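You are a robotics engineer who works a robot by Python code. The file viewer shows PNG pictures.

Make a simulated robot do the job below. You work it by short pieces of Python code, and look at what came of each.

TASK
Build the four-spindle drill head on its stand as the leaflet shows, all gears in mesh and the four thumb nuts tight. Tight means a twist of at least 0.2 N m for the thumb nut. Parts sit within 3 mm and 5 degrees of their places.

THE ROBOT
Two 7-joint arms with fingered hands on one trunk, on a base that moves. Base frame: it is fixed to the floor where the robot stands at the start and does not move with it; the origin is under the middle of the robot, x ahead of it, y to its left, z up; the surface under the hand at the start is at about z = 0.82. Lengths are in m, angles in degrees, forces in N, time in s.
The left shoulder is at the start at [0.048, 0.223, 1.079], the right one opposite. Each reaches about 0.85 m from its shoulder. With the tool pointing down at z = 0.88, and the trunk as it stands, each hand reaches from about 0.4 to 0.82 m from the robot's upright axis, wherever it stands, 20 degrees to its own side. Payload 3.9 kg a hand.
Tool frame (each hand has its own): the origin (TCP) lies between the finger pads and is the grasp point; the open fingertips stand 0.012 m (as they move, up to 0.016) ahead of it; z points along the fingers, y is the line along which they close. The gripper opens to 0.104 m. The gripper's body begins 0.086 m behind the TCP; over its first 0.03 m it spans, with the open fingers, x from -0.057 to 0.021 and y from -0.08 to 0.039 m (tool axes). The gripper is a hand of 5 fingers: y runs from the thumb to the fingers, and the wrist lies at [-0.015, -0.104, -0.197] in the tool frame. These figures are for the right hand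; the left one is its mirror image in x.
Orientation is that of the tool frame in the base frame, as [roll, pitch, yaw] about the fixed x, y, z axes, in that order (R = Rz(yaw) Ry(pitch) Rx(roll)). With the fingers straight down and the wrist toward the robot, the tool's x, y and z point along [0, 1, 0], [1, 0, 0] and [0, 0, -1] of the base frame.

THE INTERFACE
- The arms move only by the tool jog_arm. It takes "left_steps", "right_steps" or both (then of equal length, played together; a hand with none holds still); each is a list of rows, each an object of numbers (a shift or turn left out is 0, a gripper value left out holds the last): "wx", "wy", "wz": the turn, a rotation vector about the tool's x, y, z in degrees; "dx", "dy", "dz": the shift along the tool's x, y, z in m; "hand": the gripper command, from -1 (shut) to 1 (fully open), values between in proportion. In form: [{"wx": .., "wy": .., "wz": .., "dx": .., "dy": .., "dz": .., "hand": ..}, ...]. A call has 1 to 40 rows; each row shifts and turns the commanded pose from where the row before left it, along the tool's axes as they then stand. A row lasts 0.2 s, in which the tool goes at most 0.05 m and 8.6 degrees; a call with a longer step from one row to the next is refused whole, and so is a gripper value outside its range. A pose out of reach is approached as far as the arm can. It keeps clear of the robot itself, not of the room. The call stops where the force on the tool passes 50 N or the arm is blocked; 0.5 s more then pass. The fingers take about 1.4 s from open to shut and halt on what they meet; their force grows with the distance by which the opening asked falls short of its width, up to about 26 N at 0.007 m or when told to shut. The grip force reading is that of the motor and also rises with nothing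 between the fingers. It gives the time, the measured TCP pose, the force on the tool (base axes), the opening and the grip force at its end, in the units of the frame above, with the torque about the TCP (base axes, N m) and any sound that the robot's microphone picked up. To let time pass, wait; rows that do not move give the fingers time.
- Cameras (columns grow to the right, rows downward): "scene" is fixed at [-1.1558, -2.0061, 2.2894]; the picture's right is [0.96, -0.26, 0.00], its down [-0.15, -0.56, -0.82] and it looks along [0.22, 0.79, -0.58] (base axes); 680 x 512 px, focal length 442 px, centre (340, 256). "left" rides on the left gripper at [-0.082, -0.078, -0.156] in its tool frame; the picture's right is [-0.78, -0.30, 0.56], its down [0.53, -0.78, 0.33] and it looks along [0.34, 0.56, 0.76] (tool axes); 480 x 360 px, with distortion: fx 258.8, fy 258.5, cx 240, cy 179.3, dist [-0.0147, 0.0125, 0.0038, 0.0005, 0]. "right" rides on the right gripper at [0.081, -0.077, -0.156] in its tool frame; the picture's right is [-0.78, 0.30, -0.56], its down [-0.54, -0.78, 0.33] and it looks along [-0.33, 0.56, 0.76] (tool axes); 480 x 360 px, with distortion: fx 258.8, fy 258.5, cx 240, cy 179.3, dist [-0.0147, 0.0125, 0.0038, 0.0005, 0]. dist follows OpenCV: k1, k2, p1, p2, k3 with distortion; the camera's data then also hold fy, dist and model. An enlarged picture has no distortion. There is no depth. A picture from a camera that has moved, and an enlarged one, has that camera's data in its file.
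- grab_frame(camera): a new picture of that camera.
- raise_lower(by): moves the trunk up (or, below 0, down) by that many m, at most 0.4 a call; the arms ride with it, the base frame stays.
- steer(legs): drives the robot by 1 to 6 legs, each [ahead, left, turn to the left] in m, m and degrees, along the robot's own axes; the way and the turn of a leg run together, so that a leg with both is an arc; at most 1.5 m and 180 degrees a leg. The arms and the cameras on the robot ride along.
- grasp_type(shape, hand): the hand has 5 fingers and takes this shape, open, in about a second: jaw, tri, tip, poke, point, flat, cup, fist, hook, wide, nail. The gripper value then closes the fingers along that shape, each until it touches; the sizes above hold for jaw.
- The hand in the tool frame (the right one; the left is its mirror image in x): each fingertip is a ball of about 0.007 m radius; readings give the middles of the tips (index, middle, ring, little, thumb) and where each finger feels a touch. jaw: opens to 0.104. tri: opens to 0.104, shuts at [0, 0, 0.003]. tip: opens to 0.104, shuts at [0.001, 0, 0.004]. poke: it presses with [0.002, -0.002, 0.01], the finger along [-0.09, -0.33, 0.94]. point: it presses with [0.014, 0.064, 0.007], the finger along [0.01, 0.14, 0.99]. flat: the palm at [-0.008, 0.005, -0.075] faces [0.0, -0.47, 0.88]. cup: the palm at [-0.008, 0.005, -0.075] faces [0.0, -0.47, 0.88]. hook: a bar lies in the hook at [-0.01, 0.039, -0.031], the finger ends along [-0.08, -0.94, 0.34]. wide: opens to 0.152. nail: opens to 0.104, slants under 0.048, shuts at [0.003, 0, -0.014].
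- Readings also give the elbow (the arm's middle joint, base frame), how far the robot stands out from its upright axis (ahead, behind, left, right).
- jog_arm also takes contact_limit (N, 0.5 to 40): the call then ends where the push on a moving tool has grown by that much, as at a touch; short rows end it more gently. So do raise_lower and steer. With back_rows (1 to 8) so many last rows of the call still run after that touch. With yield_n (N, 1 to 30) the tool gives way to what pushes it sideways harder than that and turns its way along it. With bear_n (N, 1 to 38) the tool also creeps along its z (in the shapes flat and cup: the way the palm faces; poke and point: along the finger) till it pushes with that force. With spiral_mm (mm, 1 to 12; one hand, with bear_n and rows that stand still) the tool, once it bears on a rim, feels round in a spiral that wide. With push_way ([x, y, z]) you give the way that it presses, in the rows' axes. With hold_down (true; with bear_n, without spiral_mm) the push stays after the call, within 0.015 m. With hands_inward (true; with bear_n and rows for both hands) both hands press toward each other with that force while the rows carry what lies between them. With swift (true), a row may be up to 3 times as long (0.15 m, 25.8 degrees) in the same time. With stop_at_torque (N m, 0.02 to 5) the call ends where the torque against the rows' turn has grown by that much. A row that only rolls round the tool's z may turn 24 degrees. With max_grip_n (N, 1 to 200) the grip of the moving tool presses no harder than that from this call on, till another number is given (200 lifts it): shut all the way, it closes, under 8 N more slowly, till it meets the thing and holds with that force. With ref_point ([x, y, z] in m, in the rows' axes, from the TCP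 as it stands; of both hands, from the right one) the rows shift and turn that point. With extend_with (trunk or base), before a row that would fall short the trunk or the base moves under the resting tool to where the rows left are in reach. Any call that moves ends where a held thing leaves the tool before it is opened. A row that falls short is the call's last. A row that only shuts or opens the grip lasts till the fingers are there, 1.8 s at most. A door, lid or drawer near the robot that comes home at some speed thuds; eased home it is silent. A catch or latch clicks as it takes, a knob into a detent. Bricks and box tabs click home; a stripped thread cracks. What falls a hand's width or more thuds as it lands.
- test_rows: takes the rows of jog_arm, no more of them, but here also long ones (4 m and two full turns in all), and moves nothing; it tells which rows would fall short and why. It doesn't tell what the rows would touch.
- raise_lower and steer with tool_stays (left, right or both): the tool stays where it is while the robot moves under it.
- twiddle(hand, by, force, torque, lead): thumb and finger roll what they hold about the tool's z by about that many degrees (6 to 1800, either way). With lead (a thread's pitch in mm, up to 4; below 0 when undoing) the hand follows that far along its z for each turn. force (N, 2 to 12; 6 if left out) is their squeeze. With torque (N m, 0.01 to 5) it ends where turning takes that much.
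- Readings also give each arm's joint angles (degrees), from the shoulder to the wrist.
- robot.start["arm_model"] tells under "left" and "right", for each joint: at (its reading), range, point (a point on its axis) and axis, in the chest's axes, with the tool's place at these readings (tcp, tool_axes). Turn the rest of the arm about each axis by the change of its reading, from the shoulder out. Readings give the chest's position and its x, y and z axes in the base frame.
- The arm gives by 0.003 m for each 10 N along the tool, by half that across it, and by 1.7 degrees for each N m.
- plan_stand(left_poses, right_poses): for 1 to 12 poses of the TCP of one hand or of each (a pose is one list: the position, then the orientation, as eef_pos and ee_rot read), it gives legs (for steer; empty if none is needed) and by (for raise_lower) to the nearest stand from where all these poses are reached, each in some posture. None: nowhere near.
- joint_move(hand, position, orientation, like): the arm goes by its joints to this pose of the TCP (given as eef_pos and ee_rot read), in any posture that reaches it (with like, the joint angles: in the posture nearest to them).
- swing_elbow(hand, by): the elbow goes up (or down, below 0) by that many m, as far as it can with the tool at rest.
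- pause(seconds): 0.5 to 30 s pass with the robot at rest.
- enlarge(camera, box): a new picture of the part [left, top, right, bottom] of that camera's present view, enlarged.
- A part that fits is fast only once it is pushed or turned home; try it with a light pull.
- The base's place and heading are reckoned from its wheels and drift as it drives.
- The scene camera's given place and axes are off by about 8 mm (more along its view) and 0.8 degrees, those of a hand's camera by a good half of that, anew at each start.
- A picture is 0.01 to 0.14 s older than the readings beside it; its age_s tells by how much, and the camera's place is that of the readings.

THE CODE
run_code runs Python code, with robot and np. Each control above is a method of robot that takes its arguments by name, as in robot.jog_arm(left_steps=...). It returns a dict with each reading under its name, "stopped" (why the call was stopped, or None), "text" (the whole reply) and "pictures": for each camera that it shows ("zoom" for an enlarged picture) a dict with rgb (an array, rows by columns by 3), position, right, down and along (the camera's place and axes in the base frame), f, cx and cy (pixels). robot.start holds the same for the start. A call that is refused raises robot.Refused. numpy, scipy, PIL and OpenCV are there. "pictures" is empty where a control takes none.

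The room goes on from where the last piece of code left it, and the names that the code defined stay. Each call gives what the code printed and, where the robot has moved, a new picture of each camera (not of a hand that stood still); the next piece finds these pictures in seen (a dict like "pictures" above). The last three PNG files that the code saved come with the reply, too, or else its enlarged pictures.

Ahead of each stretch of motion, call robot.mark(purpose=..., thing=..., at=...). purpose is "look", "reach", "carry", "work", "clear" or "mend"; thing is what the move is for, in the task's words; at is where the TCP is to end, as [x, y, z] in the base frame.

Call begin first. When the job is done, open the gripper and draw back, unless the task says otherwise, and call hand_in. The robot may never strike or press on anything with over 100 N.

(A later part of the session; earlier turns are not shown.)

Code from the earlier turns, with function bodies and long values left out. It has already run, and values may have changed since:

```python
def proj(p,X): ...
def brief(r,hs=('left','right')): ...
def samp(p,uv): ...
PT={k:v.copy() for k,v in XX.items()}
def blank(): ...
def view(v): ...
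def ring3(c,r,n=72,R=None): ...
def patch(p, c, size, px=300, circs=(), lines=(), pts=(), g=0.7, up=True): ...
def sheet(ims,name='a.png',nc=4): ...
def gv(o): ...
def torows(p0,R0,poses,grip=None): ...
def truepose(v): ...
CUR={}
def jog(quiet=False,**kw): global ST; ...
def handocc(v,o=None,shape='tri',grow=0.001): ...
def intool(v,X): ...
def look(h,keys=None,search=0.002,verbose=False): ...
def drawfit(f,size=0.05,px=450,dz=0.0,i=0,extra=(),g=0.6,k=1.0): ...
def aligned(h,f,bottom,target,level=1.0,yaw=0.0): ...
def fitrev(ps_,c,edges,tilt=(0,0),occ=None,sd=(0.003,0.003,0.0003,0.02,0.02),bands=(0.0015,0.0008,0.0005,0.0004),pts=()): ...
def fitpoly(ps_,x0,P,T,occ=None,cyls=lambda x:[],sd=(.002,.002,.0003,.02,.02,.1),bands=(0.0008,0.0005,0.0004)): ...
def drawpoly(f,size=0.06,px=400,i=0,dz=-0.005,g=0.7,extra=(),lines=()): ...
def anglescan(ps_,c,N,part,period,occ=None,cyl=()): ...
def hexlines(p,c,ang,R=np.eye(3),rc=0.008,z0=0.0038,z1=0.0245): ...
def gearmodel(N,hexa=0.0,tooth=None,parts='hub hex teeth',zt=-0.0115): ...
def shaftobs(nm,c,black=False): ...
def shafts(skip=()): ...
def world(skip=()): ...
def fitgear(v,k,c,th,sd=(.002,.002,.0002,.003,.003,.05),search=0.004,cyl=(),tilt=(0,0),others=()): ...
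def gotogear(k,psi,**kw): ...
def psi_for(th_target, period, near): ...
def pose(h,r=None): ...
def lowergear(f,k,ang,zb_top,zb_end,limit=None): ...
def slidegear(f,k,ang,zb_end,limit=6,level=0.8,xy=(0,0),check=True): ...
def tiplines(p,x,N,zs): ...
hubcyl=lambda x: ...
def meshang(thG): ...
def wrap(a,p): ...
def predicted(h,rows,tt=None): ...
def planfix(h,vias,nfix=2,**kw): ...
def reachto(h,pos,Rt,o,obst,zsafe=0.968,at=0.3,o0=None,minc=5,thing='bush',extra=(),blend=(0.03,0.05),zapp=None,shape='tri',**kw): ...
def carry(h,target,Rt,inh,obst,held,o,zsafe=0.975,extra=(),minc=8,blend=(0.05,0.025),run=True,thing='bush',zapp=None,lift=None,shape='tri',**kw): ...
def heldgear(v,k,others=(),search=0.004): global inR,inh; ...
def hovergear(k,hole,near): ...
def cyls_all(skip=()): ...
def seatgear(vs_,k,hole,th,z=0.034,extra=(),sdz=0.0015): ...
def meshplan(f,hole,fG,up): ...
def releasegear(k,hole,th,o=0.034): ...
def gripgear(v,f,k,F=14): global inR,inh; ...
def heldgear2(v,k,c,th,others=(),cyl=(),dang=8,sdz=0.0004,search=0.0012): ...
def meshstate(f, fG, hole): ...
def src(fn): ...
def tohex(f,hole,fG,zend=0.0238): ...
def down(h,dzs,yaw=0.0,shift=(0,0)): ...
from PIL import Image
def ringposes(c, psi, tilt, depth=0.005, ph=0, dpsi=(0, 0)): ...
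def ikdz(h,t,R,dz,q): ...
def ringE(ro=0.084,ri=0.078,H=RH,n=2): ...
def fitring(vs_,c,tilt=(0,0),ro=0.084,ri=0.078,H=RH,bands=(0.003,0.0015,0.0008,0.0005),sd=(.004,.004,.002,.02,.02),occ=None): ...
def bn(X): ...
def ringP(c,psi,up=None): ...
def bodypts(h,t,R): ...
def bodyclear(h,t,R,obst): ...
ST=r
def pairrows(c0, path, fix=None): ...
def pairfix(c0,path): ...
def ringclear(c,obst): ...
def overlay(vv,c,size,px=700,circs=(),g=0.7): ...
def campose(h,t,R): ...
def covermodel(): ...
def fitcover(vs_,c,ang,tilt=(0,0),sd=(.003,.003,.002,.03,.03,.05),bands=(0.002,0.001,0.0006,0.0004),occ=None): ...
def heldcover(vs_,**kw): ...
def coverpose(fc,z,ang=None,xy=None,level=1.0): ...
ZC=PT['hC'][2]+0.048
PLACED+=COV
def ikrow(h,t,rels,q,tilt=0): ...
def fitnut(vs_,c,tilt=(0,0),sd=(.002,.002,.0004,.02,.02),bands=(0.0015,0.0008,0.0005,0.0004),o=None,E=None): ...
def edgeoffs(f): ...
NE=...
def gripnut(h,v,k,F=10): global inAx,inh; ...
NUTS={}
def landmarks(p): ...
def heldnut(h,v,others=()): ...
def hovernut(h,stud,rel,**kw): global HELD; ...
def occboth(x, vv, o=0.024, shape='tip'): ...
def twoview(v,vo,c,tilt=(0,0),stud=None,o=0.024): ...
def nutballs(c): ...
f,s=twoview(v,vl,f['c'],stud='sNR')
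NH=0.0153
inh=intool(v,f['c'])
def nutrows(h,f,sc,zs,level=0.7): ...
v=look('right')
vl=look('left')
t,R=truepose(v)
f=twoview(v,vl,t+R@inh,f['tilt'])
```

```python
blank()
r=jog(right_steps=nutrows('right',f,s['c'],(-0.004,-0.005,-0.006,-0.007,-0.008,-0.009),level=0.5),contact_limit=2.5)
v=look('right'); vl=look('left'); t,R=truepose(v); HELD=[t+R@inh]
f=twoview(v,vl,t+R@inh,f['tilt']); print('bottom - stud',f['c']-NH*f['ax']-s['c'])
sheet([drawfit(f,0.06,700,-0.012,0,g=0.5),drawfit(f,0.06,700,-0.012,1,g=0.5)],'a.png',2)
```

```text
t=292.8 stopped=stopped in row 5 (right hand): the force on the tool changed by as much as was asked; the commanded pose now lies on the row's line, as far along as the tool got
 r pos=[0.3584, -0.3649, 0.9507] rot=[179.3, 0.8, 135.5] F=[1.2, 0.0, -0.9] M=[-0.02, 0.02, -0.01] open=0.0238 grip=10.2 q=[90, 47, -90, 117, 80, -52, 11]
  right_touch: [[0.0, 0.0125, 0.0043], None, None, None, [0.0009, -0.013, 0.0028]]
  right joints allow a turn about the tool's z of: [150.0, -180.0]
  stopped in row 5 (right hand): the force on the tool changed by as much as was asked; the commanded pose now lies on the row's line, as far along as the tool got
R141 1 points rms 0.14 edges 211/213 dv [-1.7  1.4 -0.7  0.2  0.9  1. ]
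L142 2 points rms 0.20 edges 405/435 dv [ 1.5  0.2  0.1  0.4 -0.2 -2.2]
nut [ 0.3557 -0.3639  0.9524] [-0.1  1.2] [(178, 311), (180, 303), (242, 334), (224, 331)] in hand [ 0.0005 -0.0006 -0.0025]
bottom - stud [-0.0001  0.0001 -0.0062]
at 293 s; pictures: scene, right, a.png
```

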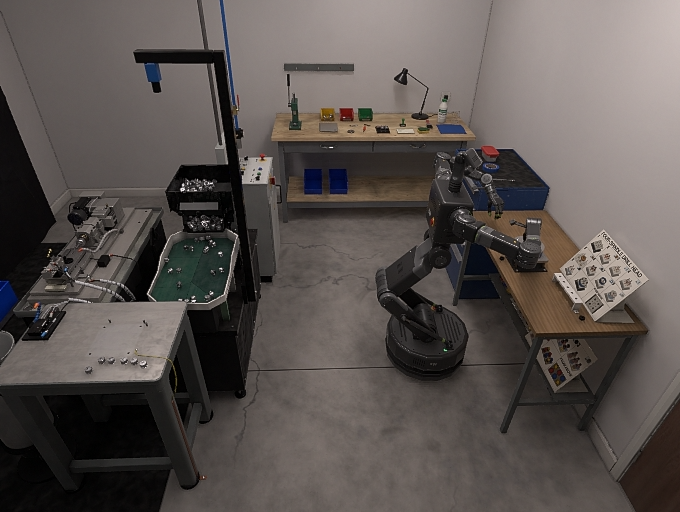

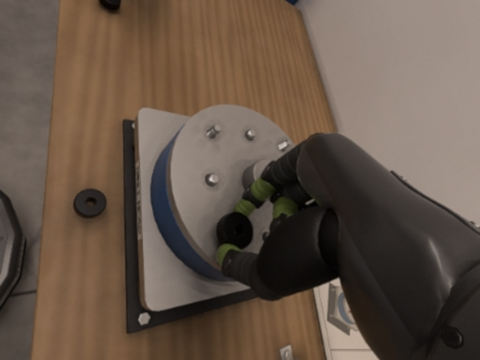

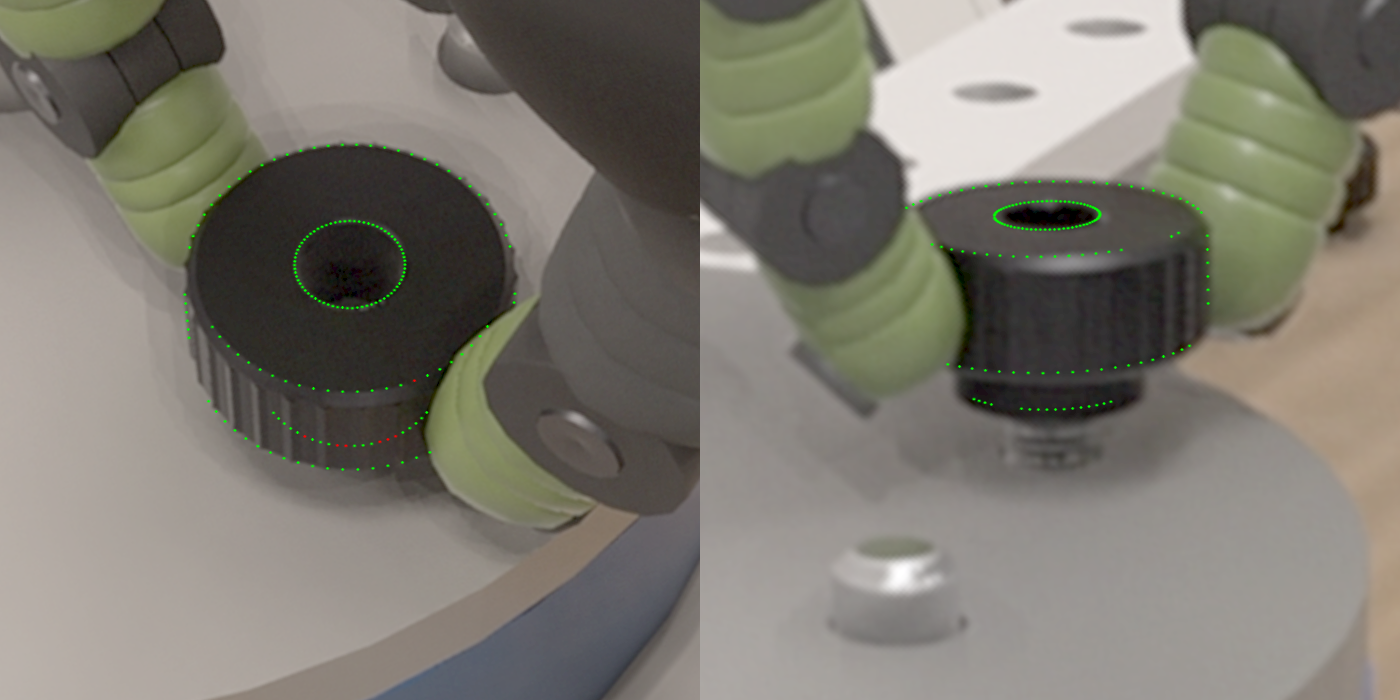

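```python
blank()
def twid(h,**kw):
    global ST
    r=robot.twiddle(hand=h,**kw); ST=r; CUR.pop(h,None); brief(r,[h]); return r
z0=f['c'][2]
robot.mark(purpose='work',thing='thumb nut',at=list(map(float,np.r_[PT['sNR'][:2],ZC+0.0135])))
r=twid('right',by=540,force=6,torque=0.3,lead=1.25)
print(r['text'][:700])
v=look('right'); vl=look('left'); HELD=[f['c']]
f=twoview(v,vl,f['c']-[0,0,0.0012],f['tilt'],o=r['right_opening']); print('went down',z0-f['c'][2],'top - cover',f['c'][2]-ZC, f['c'][:2]-s['c'][:2])
sheet([drawfit(f,0.06,700,-0.012,0,g=0.5),drawfit(f,0.06,700,-0.012,1,g=0.5)],'a.png',2)
```

```text
t=319.2 stopped=None
 r pos=[0.3557, -0.3645, 0.9499] rot=[179.3, 0.8, 135.5] F=[-0.2, 0.1, 0.0] M=[-0.01, 0.03, -0.01] open=0.0293 grip=0.1 q=[90, 47, -90, 117, 80, -52, 11]
  fingers rolled: 540.0
  strokes: 13
clock: 319.2
left_eef_pos: [0.3687, -0.0265, 0.9437]
left_ee_rot: [167.8, 0.0, 5.5]
left_force: [0.3, -0.3, 0.1]
left_moment: [-0.01, -0.02, 0.01]
left_opening: 0.0447
left_gripper_force: 0.0
left_shape: tri
left_fingertips: [[-0.009, 0.0288, 0.0038], [0.0079, 0.0292, 0.0043], [0.0244, -0.0074, -0.0562], [0.0357, -0.0081, -0.0619], [-0.0001, -0.0309, 0.0035]]
left_joint angles: [117.3, 87.2, -125.1, 122.4, 123.2, -43.3, -53.2]
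left_elbow: [0.1637, 0.3382, 1.1675]
right_eef_pos: [0.3557, -0.3645, 0.9499]
right_ee_rot: [179.3, 0.8, 135.5]
right_force: [-0.2, 0.1, 0.0]
right_moment: [-0.01, 0.03, -0.01]
right_opening: 0.0293
right_gripper_force: 0.1
right_shape: tip
right_fingertips: [[0.0054, 
R143 1 points rms 0.21 edges 208/211 dv [-0.6  0.5 -0.5 -0.5  0.5  1.1]
L144 2 points rms 0.20 edges 418/445 dv [ 1.4  0.2  0.2  0.5 -0.3 -2.3]
nut [ 0.3556 -0.364   0.9499] [-0.1  0.9] [(172, 323), (205, 317), (202, 317), (232, 340)] in hand [ 0.0005 -0.0004 -0.0009]
went down 0.002491597013998481 top - cover 0.018425422466885055 [ 0.0002 -0.    ]
at 319 s; pictures: scene, right, a.png
```

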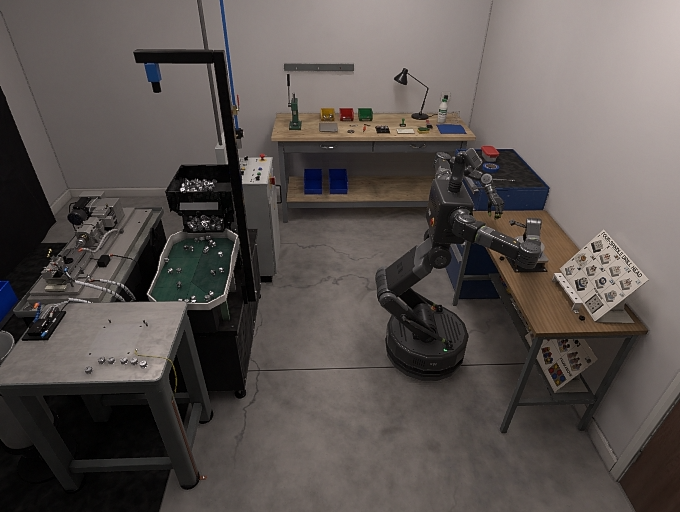

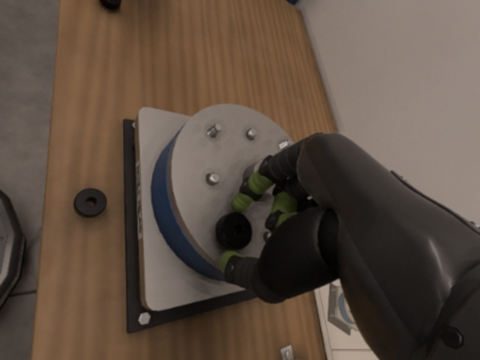

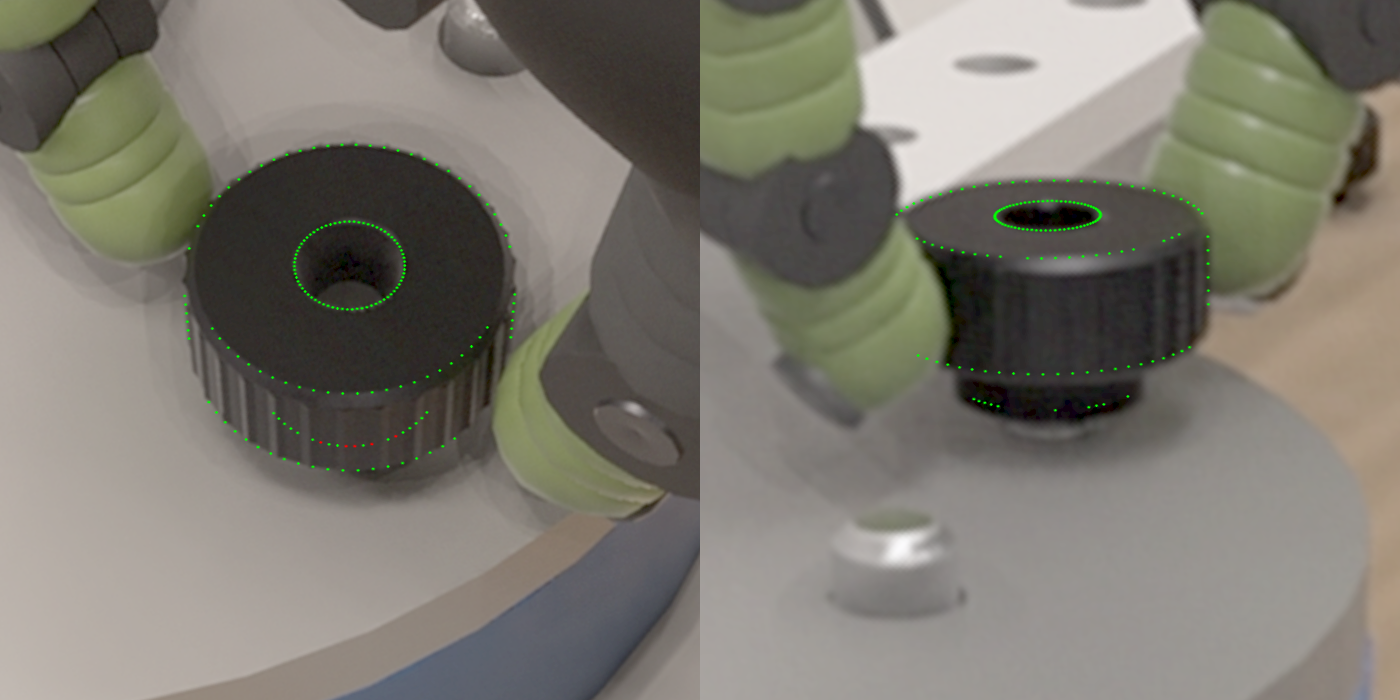

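```python
blank()
z0=f['c'][2]
r=twid('right',by=1200,force=8,torque=0.32,lead=1.25)
print(r['text'][r['text'].find('right_fingertips'):][:1200])
v=look('right'); vl=look('left'); HELD=[f['c']]
f=twoview(v,vl,np.r_[f['c'][:2],ZC+0.016],f['tilt'],o=r['right_opening']); print('went down',z0-f['c'][2],'top - cover',f['c'][2]-ZC, f['c'][:2]-s['c'][:2])
sheet([drawfit(f,0.06,700,-0.012,0,g=0.5),drawfit(f,0.06,700,-0.012,1,g=0.5)],'a.png',2)
```

```text
t=385.3 stopped=None
 r pos=[0.3454, -0.3523, 0.9443] rot=[179.2, 0.2, 130.9] F=[0.6, 0.9, -0.3] M=[-0.01, -0.04, 0.02] open=0.0307 grip=0.2 q=[75, 46, -74, 120, 70, -62, 18]
  left_mean force: [0.23, 0.03, 0.23]
  right_mean force: [-0.58, 0.2, 0.31]
  fingers rolled: 878.0
  strokes: 20
right_fingertips: [[-0.0002, 0.0228, 0.0039], [-0.0091, -0.0047, -0.047], [-0.0251, -0.0079, -0.0551], [-0.0357, -0.0078, -0.0621], [-0.0006, -0.0236, 0.0028]]
right_joint angles: [75.2, 45.5, -74.1, 120.5, 69.8, -62.5, 18.0]
right_elbow: [0.094, -0.6752, 1.0967]
trunk travel left (down, up): [-0.28, 0.111]
robot x, y, heading: [-0.0385, -0.1773, -15.4]
stands out: [0.477, 0.378, 0.618, 0.513]
chest position: [-0.0523, -0.1747, 1.1658]
chest axes: [[0.9632, -0.2647, -0.046], [0.2649, 0.9643, -0.0009], [0.0446, -0.0113, 0.9989]]
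fingers rolled: 878.0
strokes: 20
R145 1 points rms 0.14 edges 202/205 dv [-1.2  0.5  0.  -0.3  0.4  1.4]
L146 2 points rms 0.21 edges 407/443 dv [ 1.5  0.1  0.2  0.4 -0.2 -2.2]
nut [ 0.3556 -0.3639  0.9473] [-0.2  0.5] [(176, 283), (180, 280), (205, 277), (203, 292)] in hand [-0.0159 -0.0004 -0.003 ]
went down 0.0026081194928371243 top - cover 0.01581730297404793 [0.0002 0.0001]
at 385 s; pictures: scene, right, a.png
```

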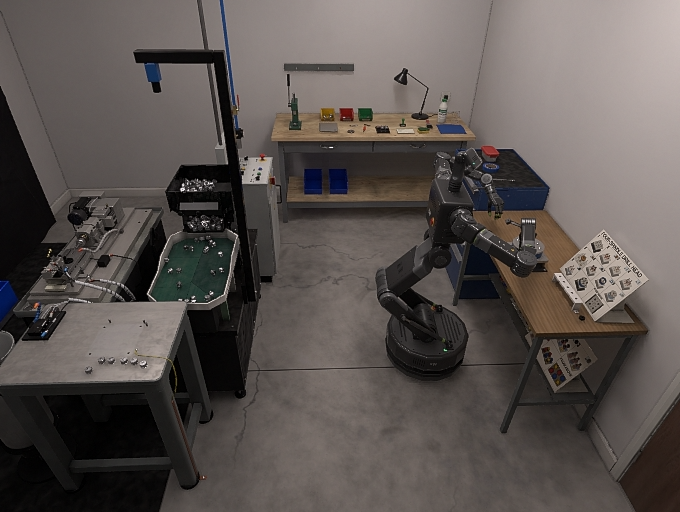

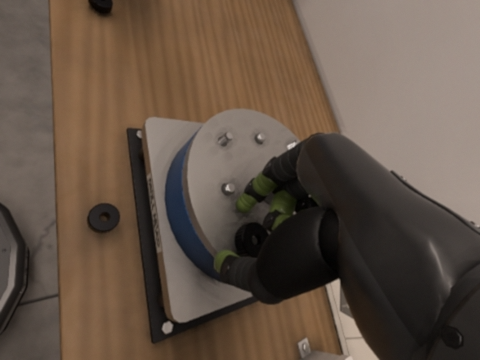

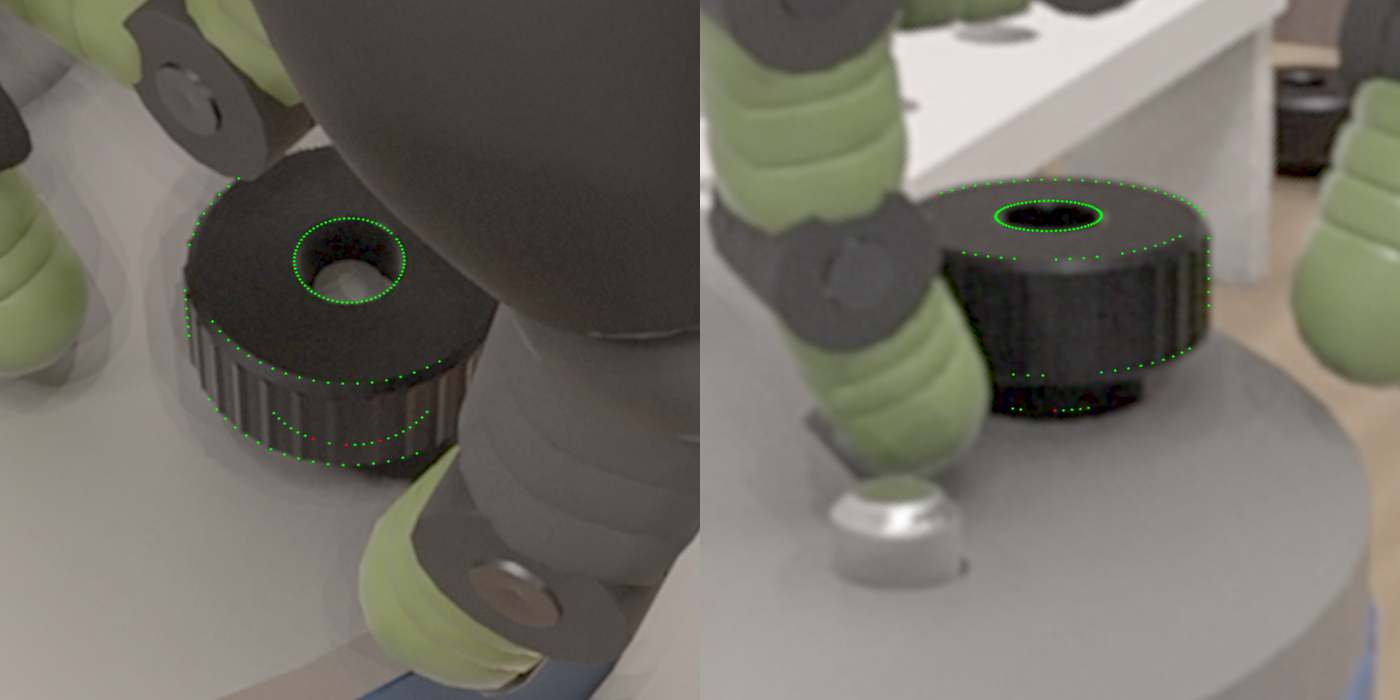

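```python
blank()
print(r['text']); print([k for k in r])
```

```text
clock: 385.3
left_eef_pos: [0.3686, -0.0265, 0.9437]
left_ee_rot: [167.8, 0.0, 5.5]
left_force: [-0.1, 0.3, -0.8]
left_mean force: [0.23, 0.03, 0.23]
left_moment: [-0.01, 0.02, -0.03]
left_opening: 0.0447
left_gripper_force: 0.1
left_shape: tri
left_fingertips: [[-0.009, 0.0288, 0.0038], [0.0079, 0.0292, 0.0043], [0.0247, -0.0073, -0.0557], [0.0357, -0.0081, -0.0619], [-0.0001, -0.0309, 0.0035]]
left_joint angles: [117.2, 87.1, -125.2, 122.4, 123.2, -43.2, -53.4]
left_elbow: [0.1634, 0.3347, 1.1679]
right_eef_pos: [0.3454, -0.3523, 0.9443]
right_ee_rot: [179.2, 0.2, 130.9]
right_force: [0.6, 0.9, -0.3]
right_mean force: [-0.58, 0.2, 0.31]
right_moment: [-0.01, -0.04, 0.02]
right_opening: 0.0307
right_gripper_force: 0.2
right_shape: tip
right_fingertips: [[-0.0002, 0.0228, 0.0039], [-0.0091, -0.0047, -0.047], [-0.0251, -0.0079, -0.0551], [-0.0357, -0.0078, -0.0621], [-0.0006, -0.0236, 0.0028]]
right_joint angles: [75.2, 45.5, -74.1, 120.5, 69.8, -62.5, 18.0]
right_elbow: [0.094, -0.6752, 1.0967]
trunk travel left (down, up): [-0.28, 0.111]
robot x, y, heading: [-0.0385, -0.1773, -15.4]
stands out: [0.477, 0.378, 0.618, 0.513]
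chest position: [-0.0523, -0.1747, 1.1658]
chest axes: [[0.9632, -0.2647, -0.046], [0.2649, 0.9643, -0.0009], [0.0446, -0.0113, 0.9989]]
fingers rolled: 878.0
strokes: 20
['stopped', 'text', 'clock', 'left_eef_pos', 'left_ee_rot', 'left_force', 'left_mean force', 'left_moment', 'left_opening', 'left_gripper_force', 'left_shape', 'left_fingertips', 'left_joint angles', 'left_elbow', 'right_eef_pos', 'right_ee_rot', 'right_force', 'right_mean force', 'right_moment', 'right_opening', 'right_gripper_force', 'right_shape', 'right_fingertips', 'right_joint angles', 'right_elbow', 'trunk travel left (down, up)', 'robot x, y, heading', 'stands out', 'chest position', 'chest axes', 'fingers rolled', 'strokes', 'pictures']
at 385 s; pictures: a.png
```

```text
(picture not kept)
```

```python
blank()
def regrip(h,v,c,F=26,o=0.036,zt=-0.0015):
    e=intool(v,c)-[0.0004*(1 if h=='right' else -1),-0.0005,zt]; n=max(1,int(np.ceil(np.linalg.norm(e)/0.006))); print('move',e)
    rows=[dict(dx=float(e[0]/n),dy=float(e[1]/n),dz=float(e[2]/n)) for i in range(n)]
    if n>1: rows[0]['hand']=gv(o)
    return rows
robot.mark(purpose='work',thing='thumb nut',at=list(map(float,f['c']-[0,0,0.0015])))
r=jog(right_steps=regrip('right',v,f['c']))
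v=look('right'); print(intool(v,f['c']))
e=intool(v,f['c'])-[0.0004,-0.0005,-0.0015]
rows=([dict(dx=float(e[0]),dy=float(e[1]),dz=float(e[2]))] if np.abs(e).max()>0.0008 else [])+[dict(hand=-1)]
r=jog(right_steps=rows,max_grip_n=200); print(np.array(r['right_fingertips'])[[0,4]])
v=look('right'); vl=look('left'); print(intool(v,f['c']))
sheet([patch(view(v),f['c']-[0,0,0.006],0.06,700,g=0.5)['rgb'],patch(view(vl),f['c']-[0,0,0.006],0.06,700,g=0.5)['rgb']],'a.png',2)
```

```text
move [-0.0163  0.0001 -0.0015]
t=386.4 stopped=None
 r pos=[0.356, -0.3633, 0.9461] rot=[179.1, 0.4, 131.1] F=[0.3, 0.3, 0.1] M=[0.0, 0.02, 0.0] open=0.0346 grip=0.0 q=[75, 46, -74, 118, 72, -62, 15]
  right joints allow a turn about the tool's z of: [140.0, -190.0]
R147 1 points rms 0.08 edges 220/224 dv [-0.7  0.  -0.3 -0.1  1.2  0. ]
[-0.0001 -0.0004 -0.0015]
t=387.8 stopped=None
 r pos=[0.3575, -0.3633, 0.9461] rot=[179.0, 0.4, 131.0] F=[1.4, 0.6, 0.6] M=[-0.01, -0.01, -0.07] open=0.0164 grip=26.0 q=[75, 46, -74, 118, 72, -62, 15]
  left_mean force: [0.21, 0.06, 0.1]
  right_mean force: [0.36, 0.33, 0.23]
  right_touch: [[0.001, 0.0126, 0.0045], None, None, None, [-0.0001, -0.0139, 0.0023]]
  right joints allow a turn about the tool's z of: [140.0, -190.0]
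[[ 0.0002  0.0161  0.0047]
 [ 0.0011 -0.0192  0.0031]]
R148 1 points rms 0.22 edges 254/260 dv [-0.8  0.3  0.4 -0.5 -0.3  3.6]
L149 2 points rms 0.25 edges 402/436 dv [ 1.4  0.1  0.2  0.4 -0.3 -2. ]
[ 0.0007 -0.0006 -0.0016]
at 388 s; pictures: scene, right, a.png
```

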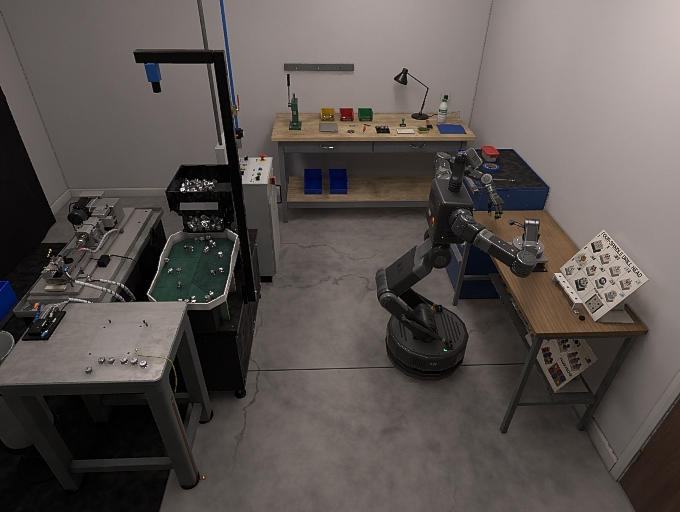

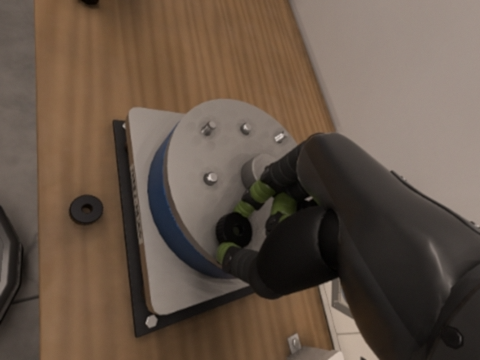

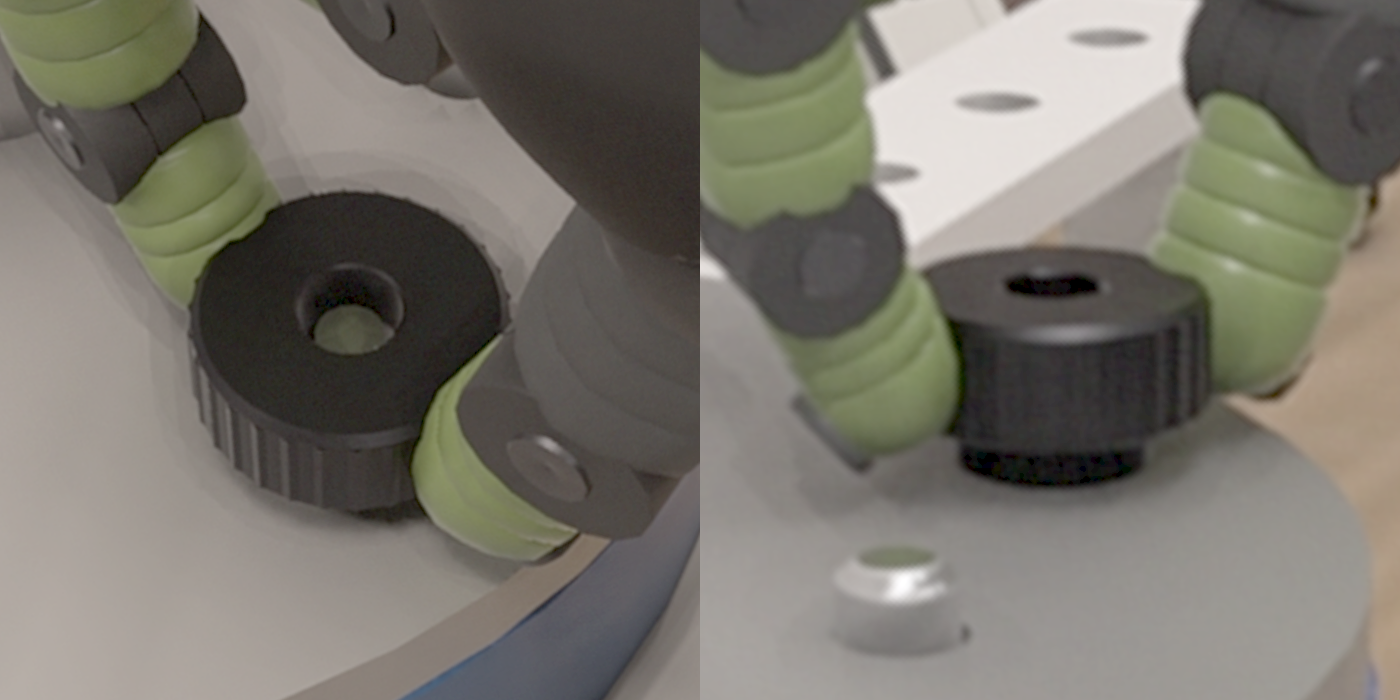

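```python
blank()
v0,vl0=v,vl
r=jog(right_steps=[dict(wz=2.5)]*8,stop_at_torque=0.3); print(np.array(r['right_fingertips'])[[0,4]])
v=look('right'); vl=look('left'); print(intool(v,f['c']))
def unwrap(vv,c,a0=None,half=80):
    p=view(vv); d=p['position']-c; a0=np.degrees(np.arctan2(d[1],d[0])) if a0 is None else a0
    an=np.radians(a0+np.arange(-half,half,0.125)); zs=np.arange(0.001,-0.012,-0.0001)
    X=c+np.stack([0.0136*np.cos(an)[None]+0*zs[:,None],0.0136*np.sin(an)[None]+0*zs[:,None],zs[:,None]+0*an[None]],-1)
    I=samp(p,proj(p,X.reshape(-1,3))).reshape(len(zs),len(an),3); return np.clip(255*(I/90.)**0.7,0,255).astype(np.uint8),a0
A,a0=unwrap(v0,f['c']); B,_=unwrap(v,f['c'],a0); C_,a1=unwrap(vl0,f['c']); D_,_=unwrap(vl,f['c'],a1)
Image.fromarray(np.vstack([A,B,C_,D_])).save('b.png')
sheet([patch(view(v),f['c']-[0,0,0.006],0.06,600,g=0.5)['rgb'],patch(view(vl),f['c']-[0,0,0.006],0.06,600,g=0.5)['rgb']],'a.png',2)
```

```text
t=389.9 stopped=None
 r pos=[0.3549, -0.3639, 0.9461] rot=[178.7, -0.3, 111.2] F=[1.5, 3.0, 0.7] M=[0.01, -0.04, 0.14] open=0.0154 grip=26.0 q=[74, 44, -73, 124, 56, -70, 42]
  right_touch: [[0.0018, 0.0123, 0.0041], None, None, None, [-0.0033, -0.0143, 0.0027]]
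  right joints allow a turn about the tool's z of: [120.0, -210.0]
[[ 0.0025  0.0165  0.004 ]
 [-0.0031 -0.0183  0.0024]]
R150 1 points rms 0.09 edges 312/319 dv [ 0.7  0.4  0.7  0.3  0.3 -0.4]
L151 2 points rms 0.22 edges 401/443 dv [ 1.4  0.2  0.2  0.5 -0.4 -2.1]
[-0.0005 -0.0004 -0.0014]
code179:9: RuntimeWarning: invalid value encountered in power
  I=samp(p,proj(p,X.reshape(-1,3))).reshape(len(zs),len(an),3); return np.clip(255*(I/90.)**0.7,0,255).astype(np.uint8),a0
code179:9: RuntimeWarning: invalid value encountered in cast
  I=samp(p,proj(p,X.reshape(-1,3))).reshape(len(zs),len(an),3); return np.clip(255*(I/90.)**0.7,0,255).astype(np.uint8),a0
at 390 s; pictures: scene, right, b.png, a.png
```

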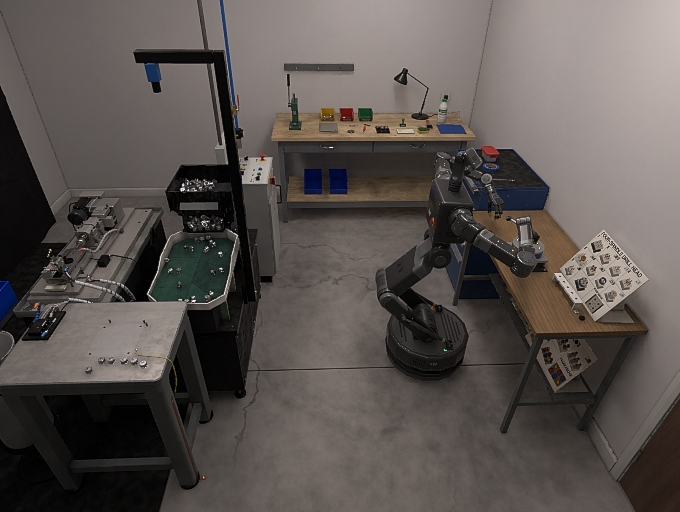

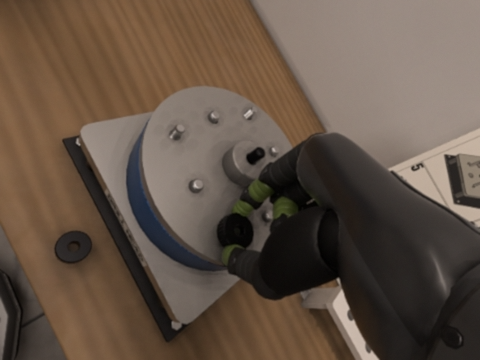

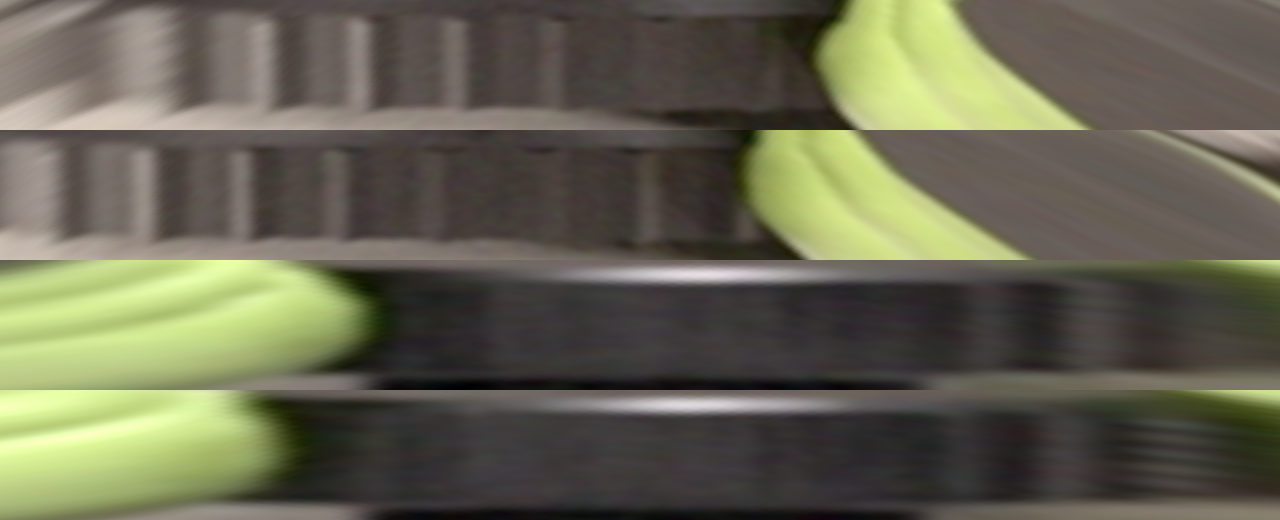

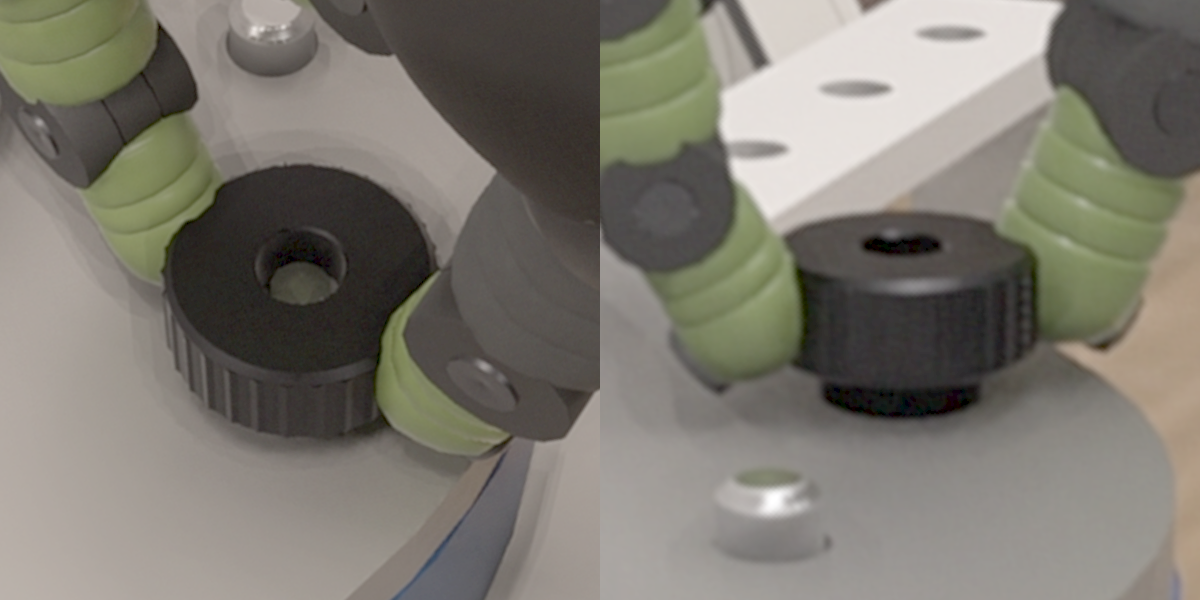

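```python
blank()
g=robot.grab_frame(camera='scene'); print([k for k in g if k!='pictures'])
def moments(h,n=8):
    M=[];F=[]
    for i in range(n):
        g=robot.grab_frame(camera='scene')
        if h+'_moment' not in g: return None
        M.append(g[h+'_moment']); F.append(g[h+'_force'])
    return np.array(M),np.array(F),g['clock']
print(moments('right'))
blank()
```

```text
['stopped', 'text', 'taken']
None
at 390 s; pictures: a.png
```

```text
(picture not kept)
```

```python
blank()
def moments(h,n=4):
    global ST
    M=[];F=[]
    for i in range(n):
        g=robot.pause(seconds=0.5); M.append(g[h+'_moment']); F.append(g[h+'_mean force']); ST=g
    M=np.array(M); print('Mz',M[:,2],'mean %.3f'%M[:,2].mean(),'F',np.round(np.mean(F,0),2),'tips',np.array(g[h+'_fingertips'])[[0,4],0],'t',g['clock']); return M[:,2].mean()
moments('right'); print([k for k in ST if 'mean' in k])
```

```text
Mz [0.17 0.22 0.19 0.2 ] mean 0.195 F [0.68 1.18 0.04] tips [-0.0004 -0.0003] t 391.9
['left_mean force', 'right_mean force']
at 392 s; pictures: scene, a.png
```

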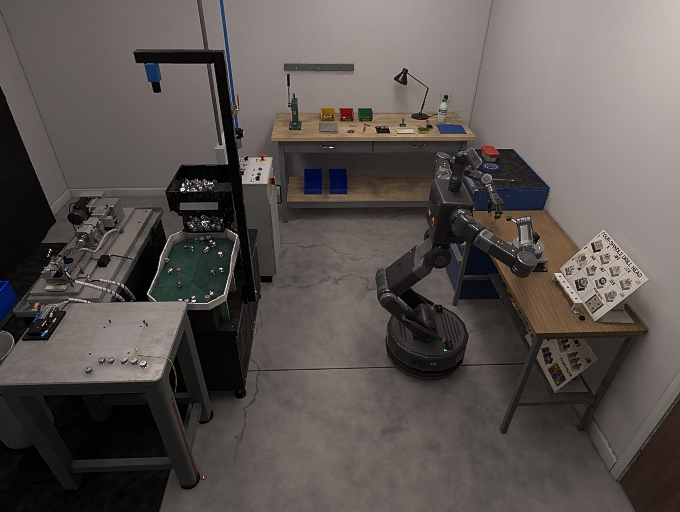

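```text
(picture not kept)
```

```python
blank()
v1=look('right')
r=jog(right_steps=[dict(wz=1.9)]*8,stop_at_torque=0.18); print(np.array(r['right_fingertips'])[[0,4]])
m=moments('right',3)
v=look('right'); print(intool(v,f['c']))
def unwrap(vv,c,a0=None,half=80):
    p=view(vv); d=p['position']-c; a0=np.degrees(np.arctan2(d[1],d[0])) if a0 is None else a0
    an=np.radians(a0+np.arange(-half,half,0.125)); zs=np.arange(0.001,-0.012,-0.0001)
    X=c+np.stack([0.0136*np.cos(an)[None]+0*zs[:,None],0.0136*np.sin(an)[None]+0*zs[:,None],zs[:,None]+0*an[None]],-1)
    I=samp(p,proj(p,X.reshape(-1,3))).reshape(len(zs),len(an),3); return np.clip(255*(np.maximum(I,0)/90.)**0.7,0,255).astype(np.uint8),a0
Image.fromarray(np.vstack([unwrap(x,f['c'],a0-25)[0] for x in (v0,'R150',v1,v)])).save('b.png')
```

```text
R152 1 points rms 0.05 edges 306/317 dv [-0.2  0.2 -0.2  0.6  0.8  0.4]
t=393.9 stopped=None
 r pos=[0.3559, -0.365, 0.946] rot=[179.0, -0.4, 96.2] F=[0.0, -1.8, -0.2] M=[0.02, -0.01, 0.31] open=0.0161 grip=26.0 q=[74, 40, -74, 126, 48, -82, 60]
  right_touch: [[0.0002, 0.0122, 0.0038], None, None, None, [-0.0009, -0.0142, 0.003]]
  right joints allow a turn about the tool's z of: [110.0, -220.0]
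[[ 0.001   0.0149  0.0045]
 [-0.0009 -0.0187  0.0032]]
Mz [0.3  0.31 0.01] mean 0.207 F [ 1.89 -0.5   0.22] tips [0.001  0.0145] t 395.4
R153 1 points rms 0.12 edges 317/332 dv [-1.6  1.7  1.6  1.   1.9  2.6]
[-0.0033 -0.0044 -0.0009]
at 395 s; pictures: scene, right, a.png, b.png
```

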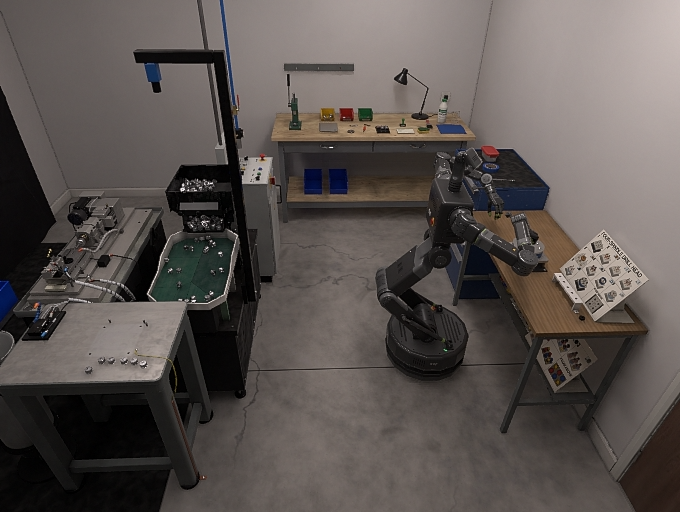

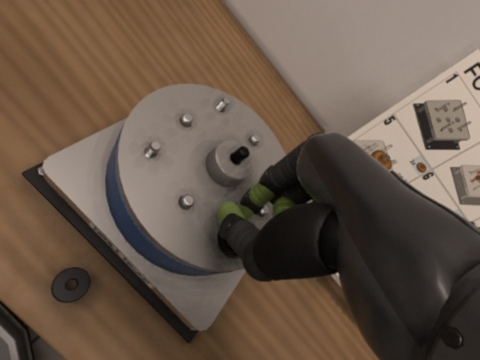

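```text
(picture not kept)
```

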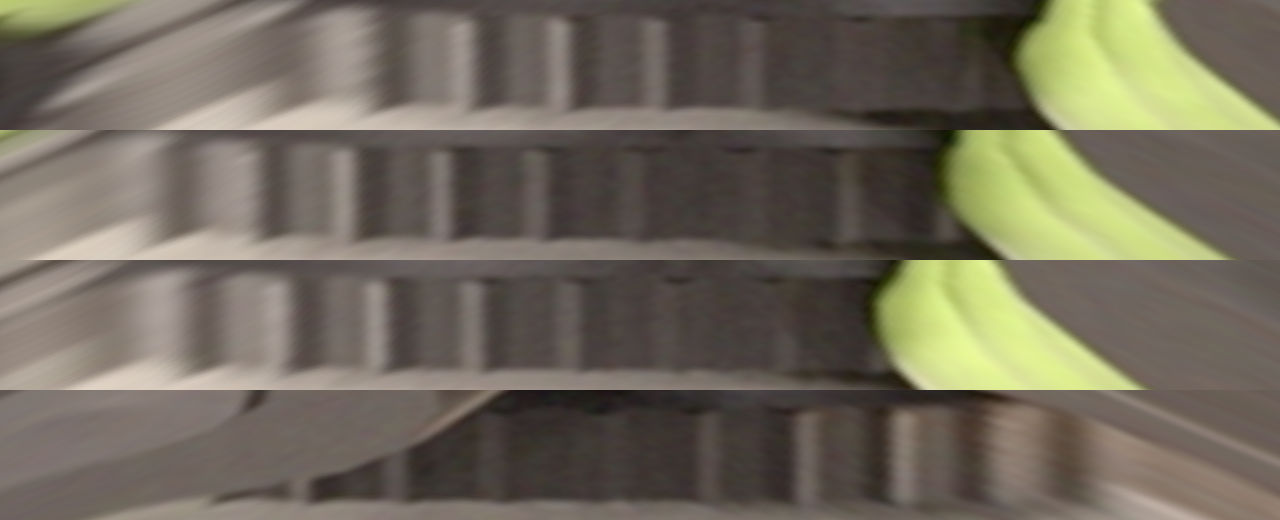

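```python
blank()
brief(ST,['right']); print(ST['right_fingertips'])
vl=look('left')
fn=fitnut([vl],f['c'],sd=(.001,.001,.001,.02,.02)); print(fn['c']-f['c'],fn['good'])
sheet([patch(view(v),f['c']-[0,0,0.0],0.08,700,g=0.5)['rgb'],patch(view(vl),f['c']-[0,0,0.0],0.08,700,g=0.5)['rgb']],'a.png',2)
```

```text
t=395.4 stopped=None
 r pos=[0.361, -0.3602, 0.9467] rot=[178.5, -0.4, 96.0] F=[18.0, 3.5, 0.3] M=[0.04, 0.04, 0.01] open=0.0130 grip=25.6 q=[74, 40, -74, 126, 47, -82, 60]
  left_mean force: [-0.17, -0.25, -0.18]
  right_mean force: [4.04, 1.42, 0.16]
  right_touch: [[-0.0002, 0.0069, 0.0023], None, None, None, None]
[[0.001, 0.0103, 0.0028], [-0.0095, -0.002, -0.0582], [-0.0251, -0.0041, -0.0648], [-0.0373, -0.0058, -0.0698], [0.0145, 0.0088, -0.0082]]
L154 2 points rms 0.30 edges 422/451 dv [ 0.7 -0.4  0.2  0.7 -1.7 -3.8]
[ 0.0004  0.0003 -0.0002] (96, 142)
at 395 s; pictures: a.png
```

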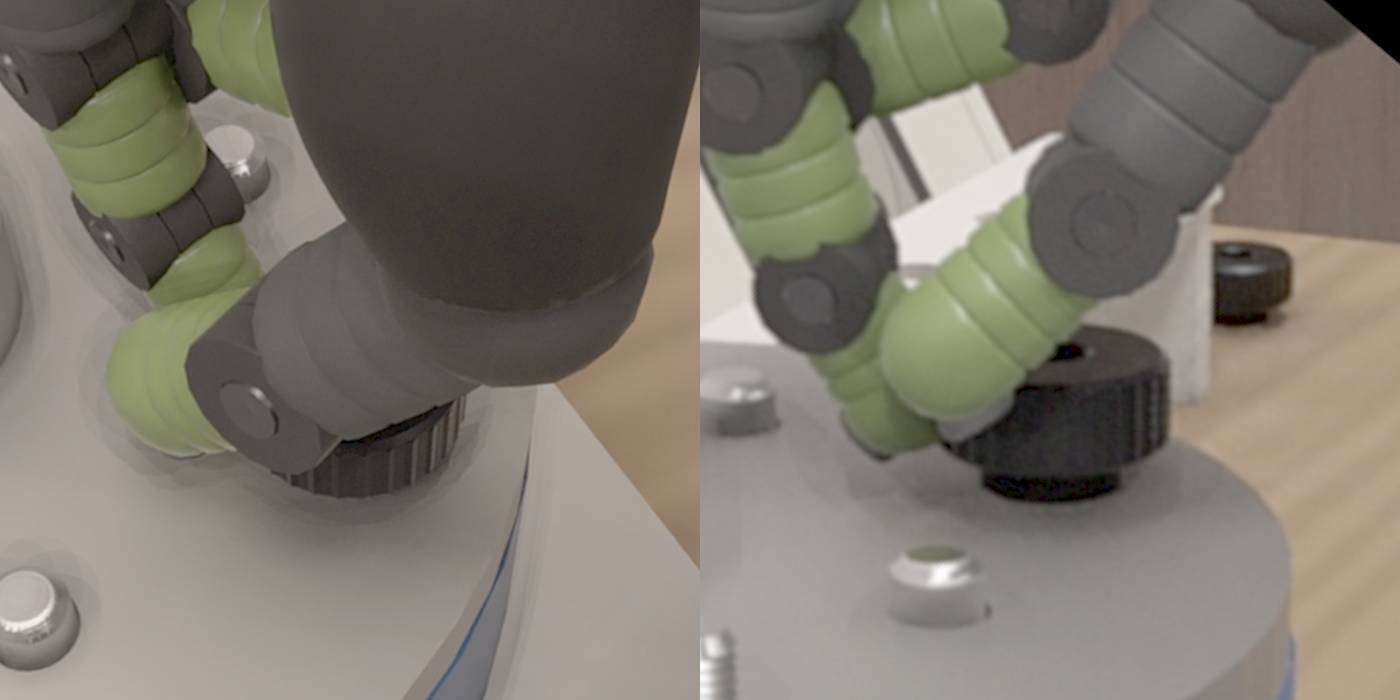

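```python
blank()
NUTS['sNR']=f['c'].copy(); HELD=[]; PLACED.append(('nutNR',f['c'].copy(),0.0137)); vk=v
robot.mark(purpose='clear',thing='thumb nut',at=list(map(float,f['c']+[0,0,0.022])))
r=jog(right_steps=[dict(dz=-0.009,hand=gv(0.042)),dict(dz=-0.009),dict(dz=-0.004)]); print(r['right_fingertips'])
v=look('right'); fn=fitnut([v],f['c'],sd=(.001,.001,.0003,.01,.01)); print(fn['c']-f['c'],fn['good'])
fk=fitnut([vk],f['c'],sd=(.001,.001,.0003,.01,.01))
Image.fromarray(np.vstack([unwrap(v1,f['c'],a0-25)[0],unwrap(vk,f['c'],a0-25)[0],unwrap(v,fn['c'],a0-25)[0]])).save('b.png')
sheet([drawfit(fn,0.08,700,-0.005,g=0.5)],'a.png',1)
```

```text
t=396.5 stopped=None
 r pos=[0.3573, -0.3639, 0.9677] rot=[179.0, -0.4, 95.8] F=[-0.3, 0.2, -0.2] M=[0.0, -0.01, -0.01] open=0.0430 grip=0.0 q=[76, 40, -72, 126, 51, -84, 60]
  right joints allow a turn about the tool's z of: [110.0, -220.0]
[[0.0005, 0.0287, 0.0037], [-0.0089, -0.0044, -0.0466], [-0.025, -0.0065, -0.0562], [-0.0362, -0.0077, -0.0625], [0.0006, -0.0305, 0.0025]]
R155 1 points rms 0.11 edges 322/333 dv [-0.2  0.1 -0.5 -0.8 -0.3 -0.2]
[ 0.0001 -0.0001 -0.0001] (128, 162)
at 397 s; pictures: scene, right, b.png, a.png
```

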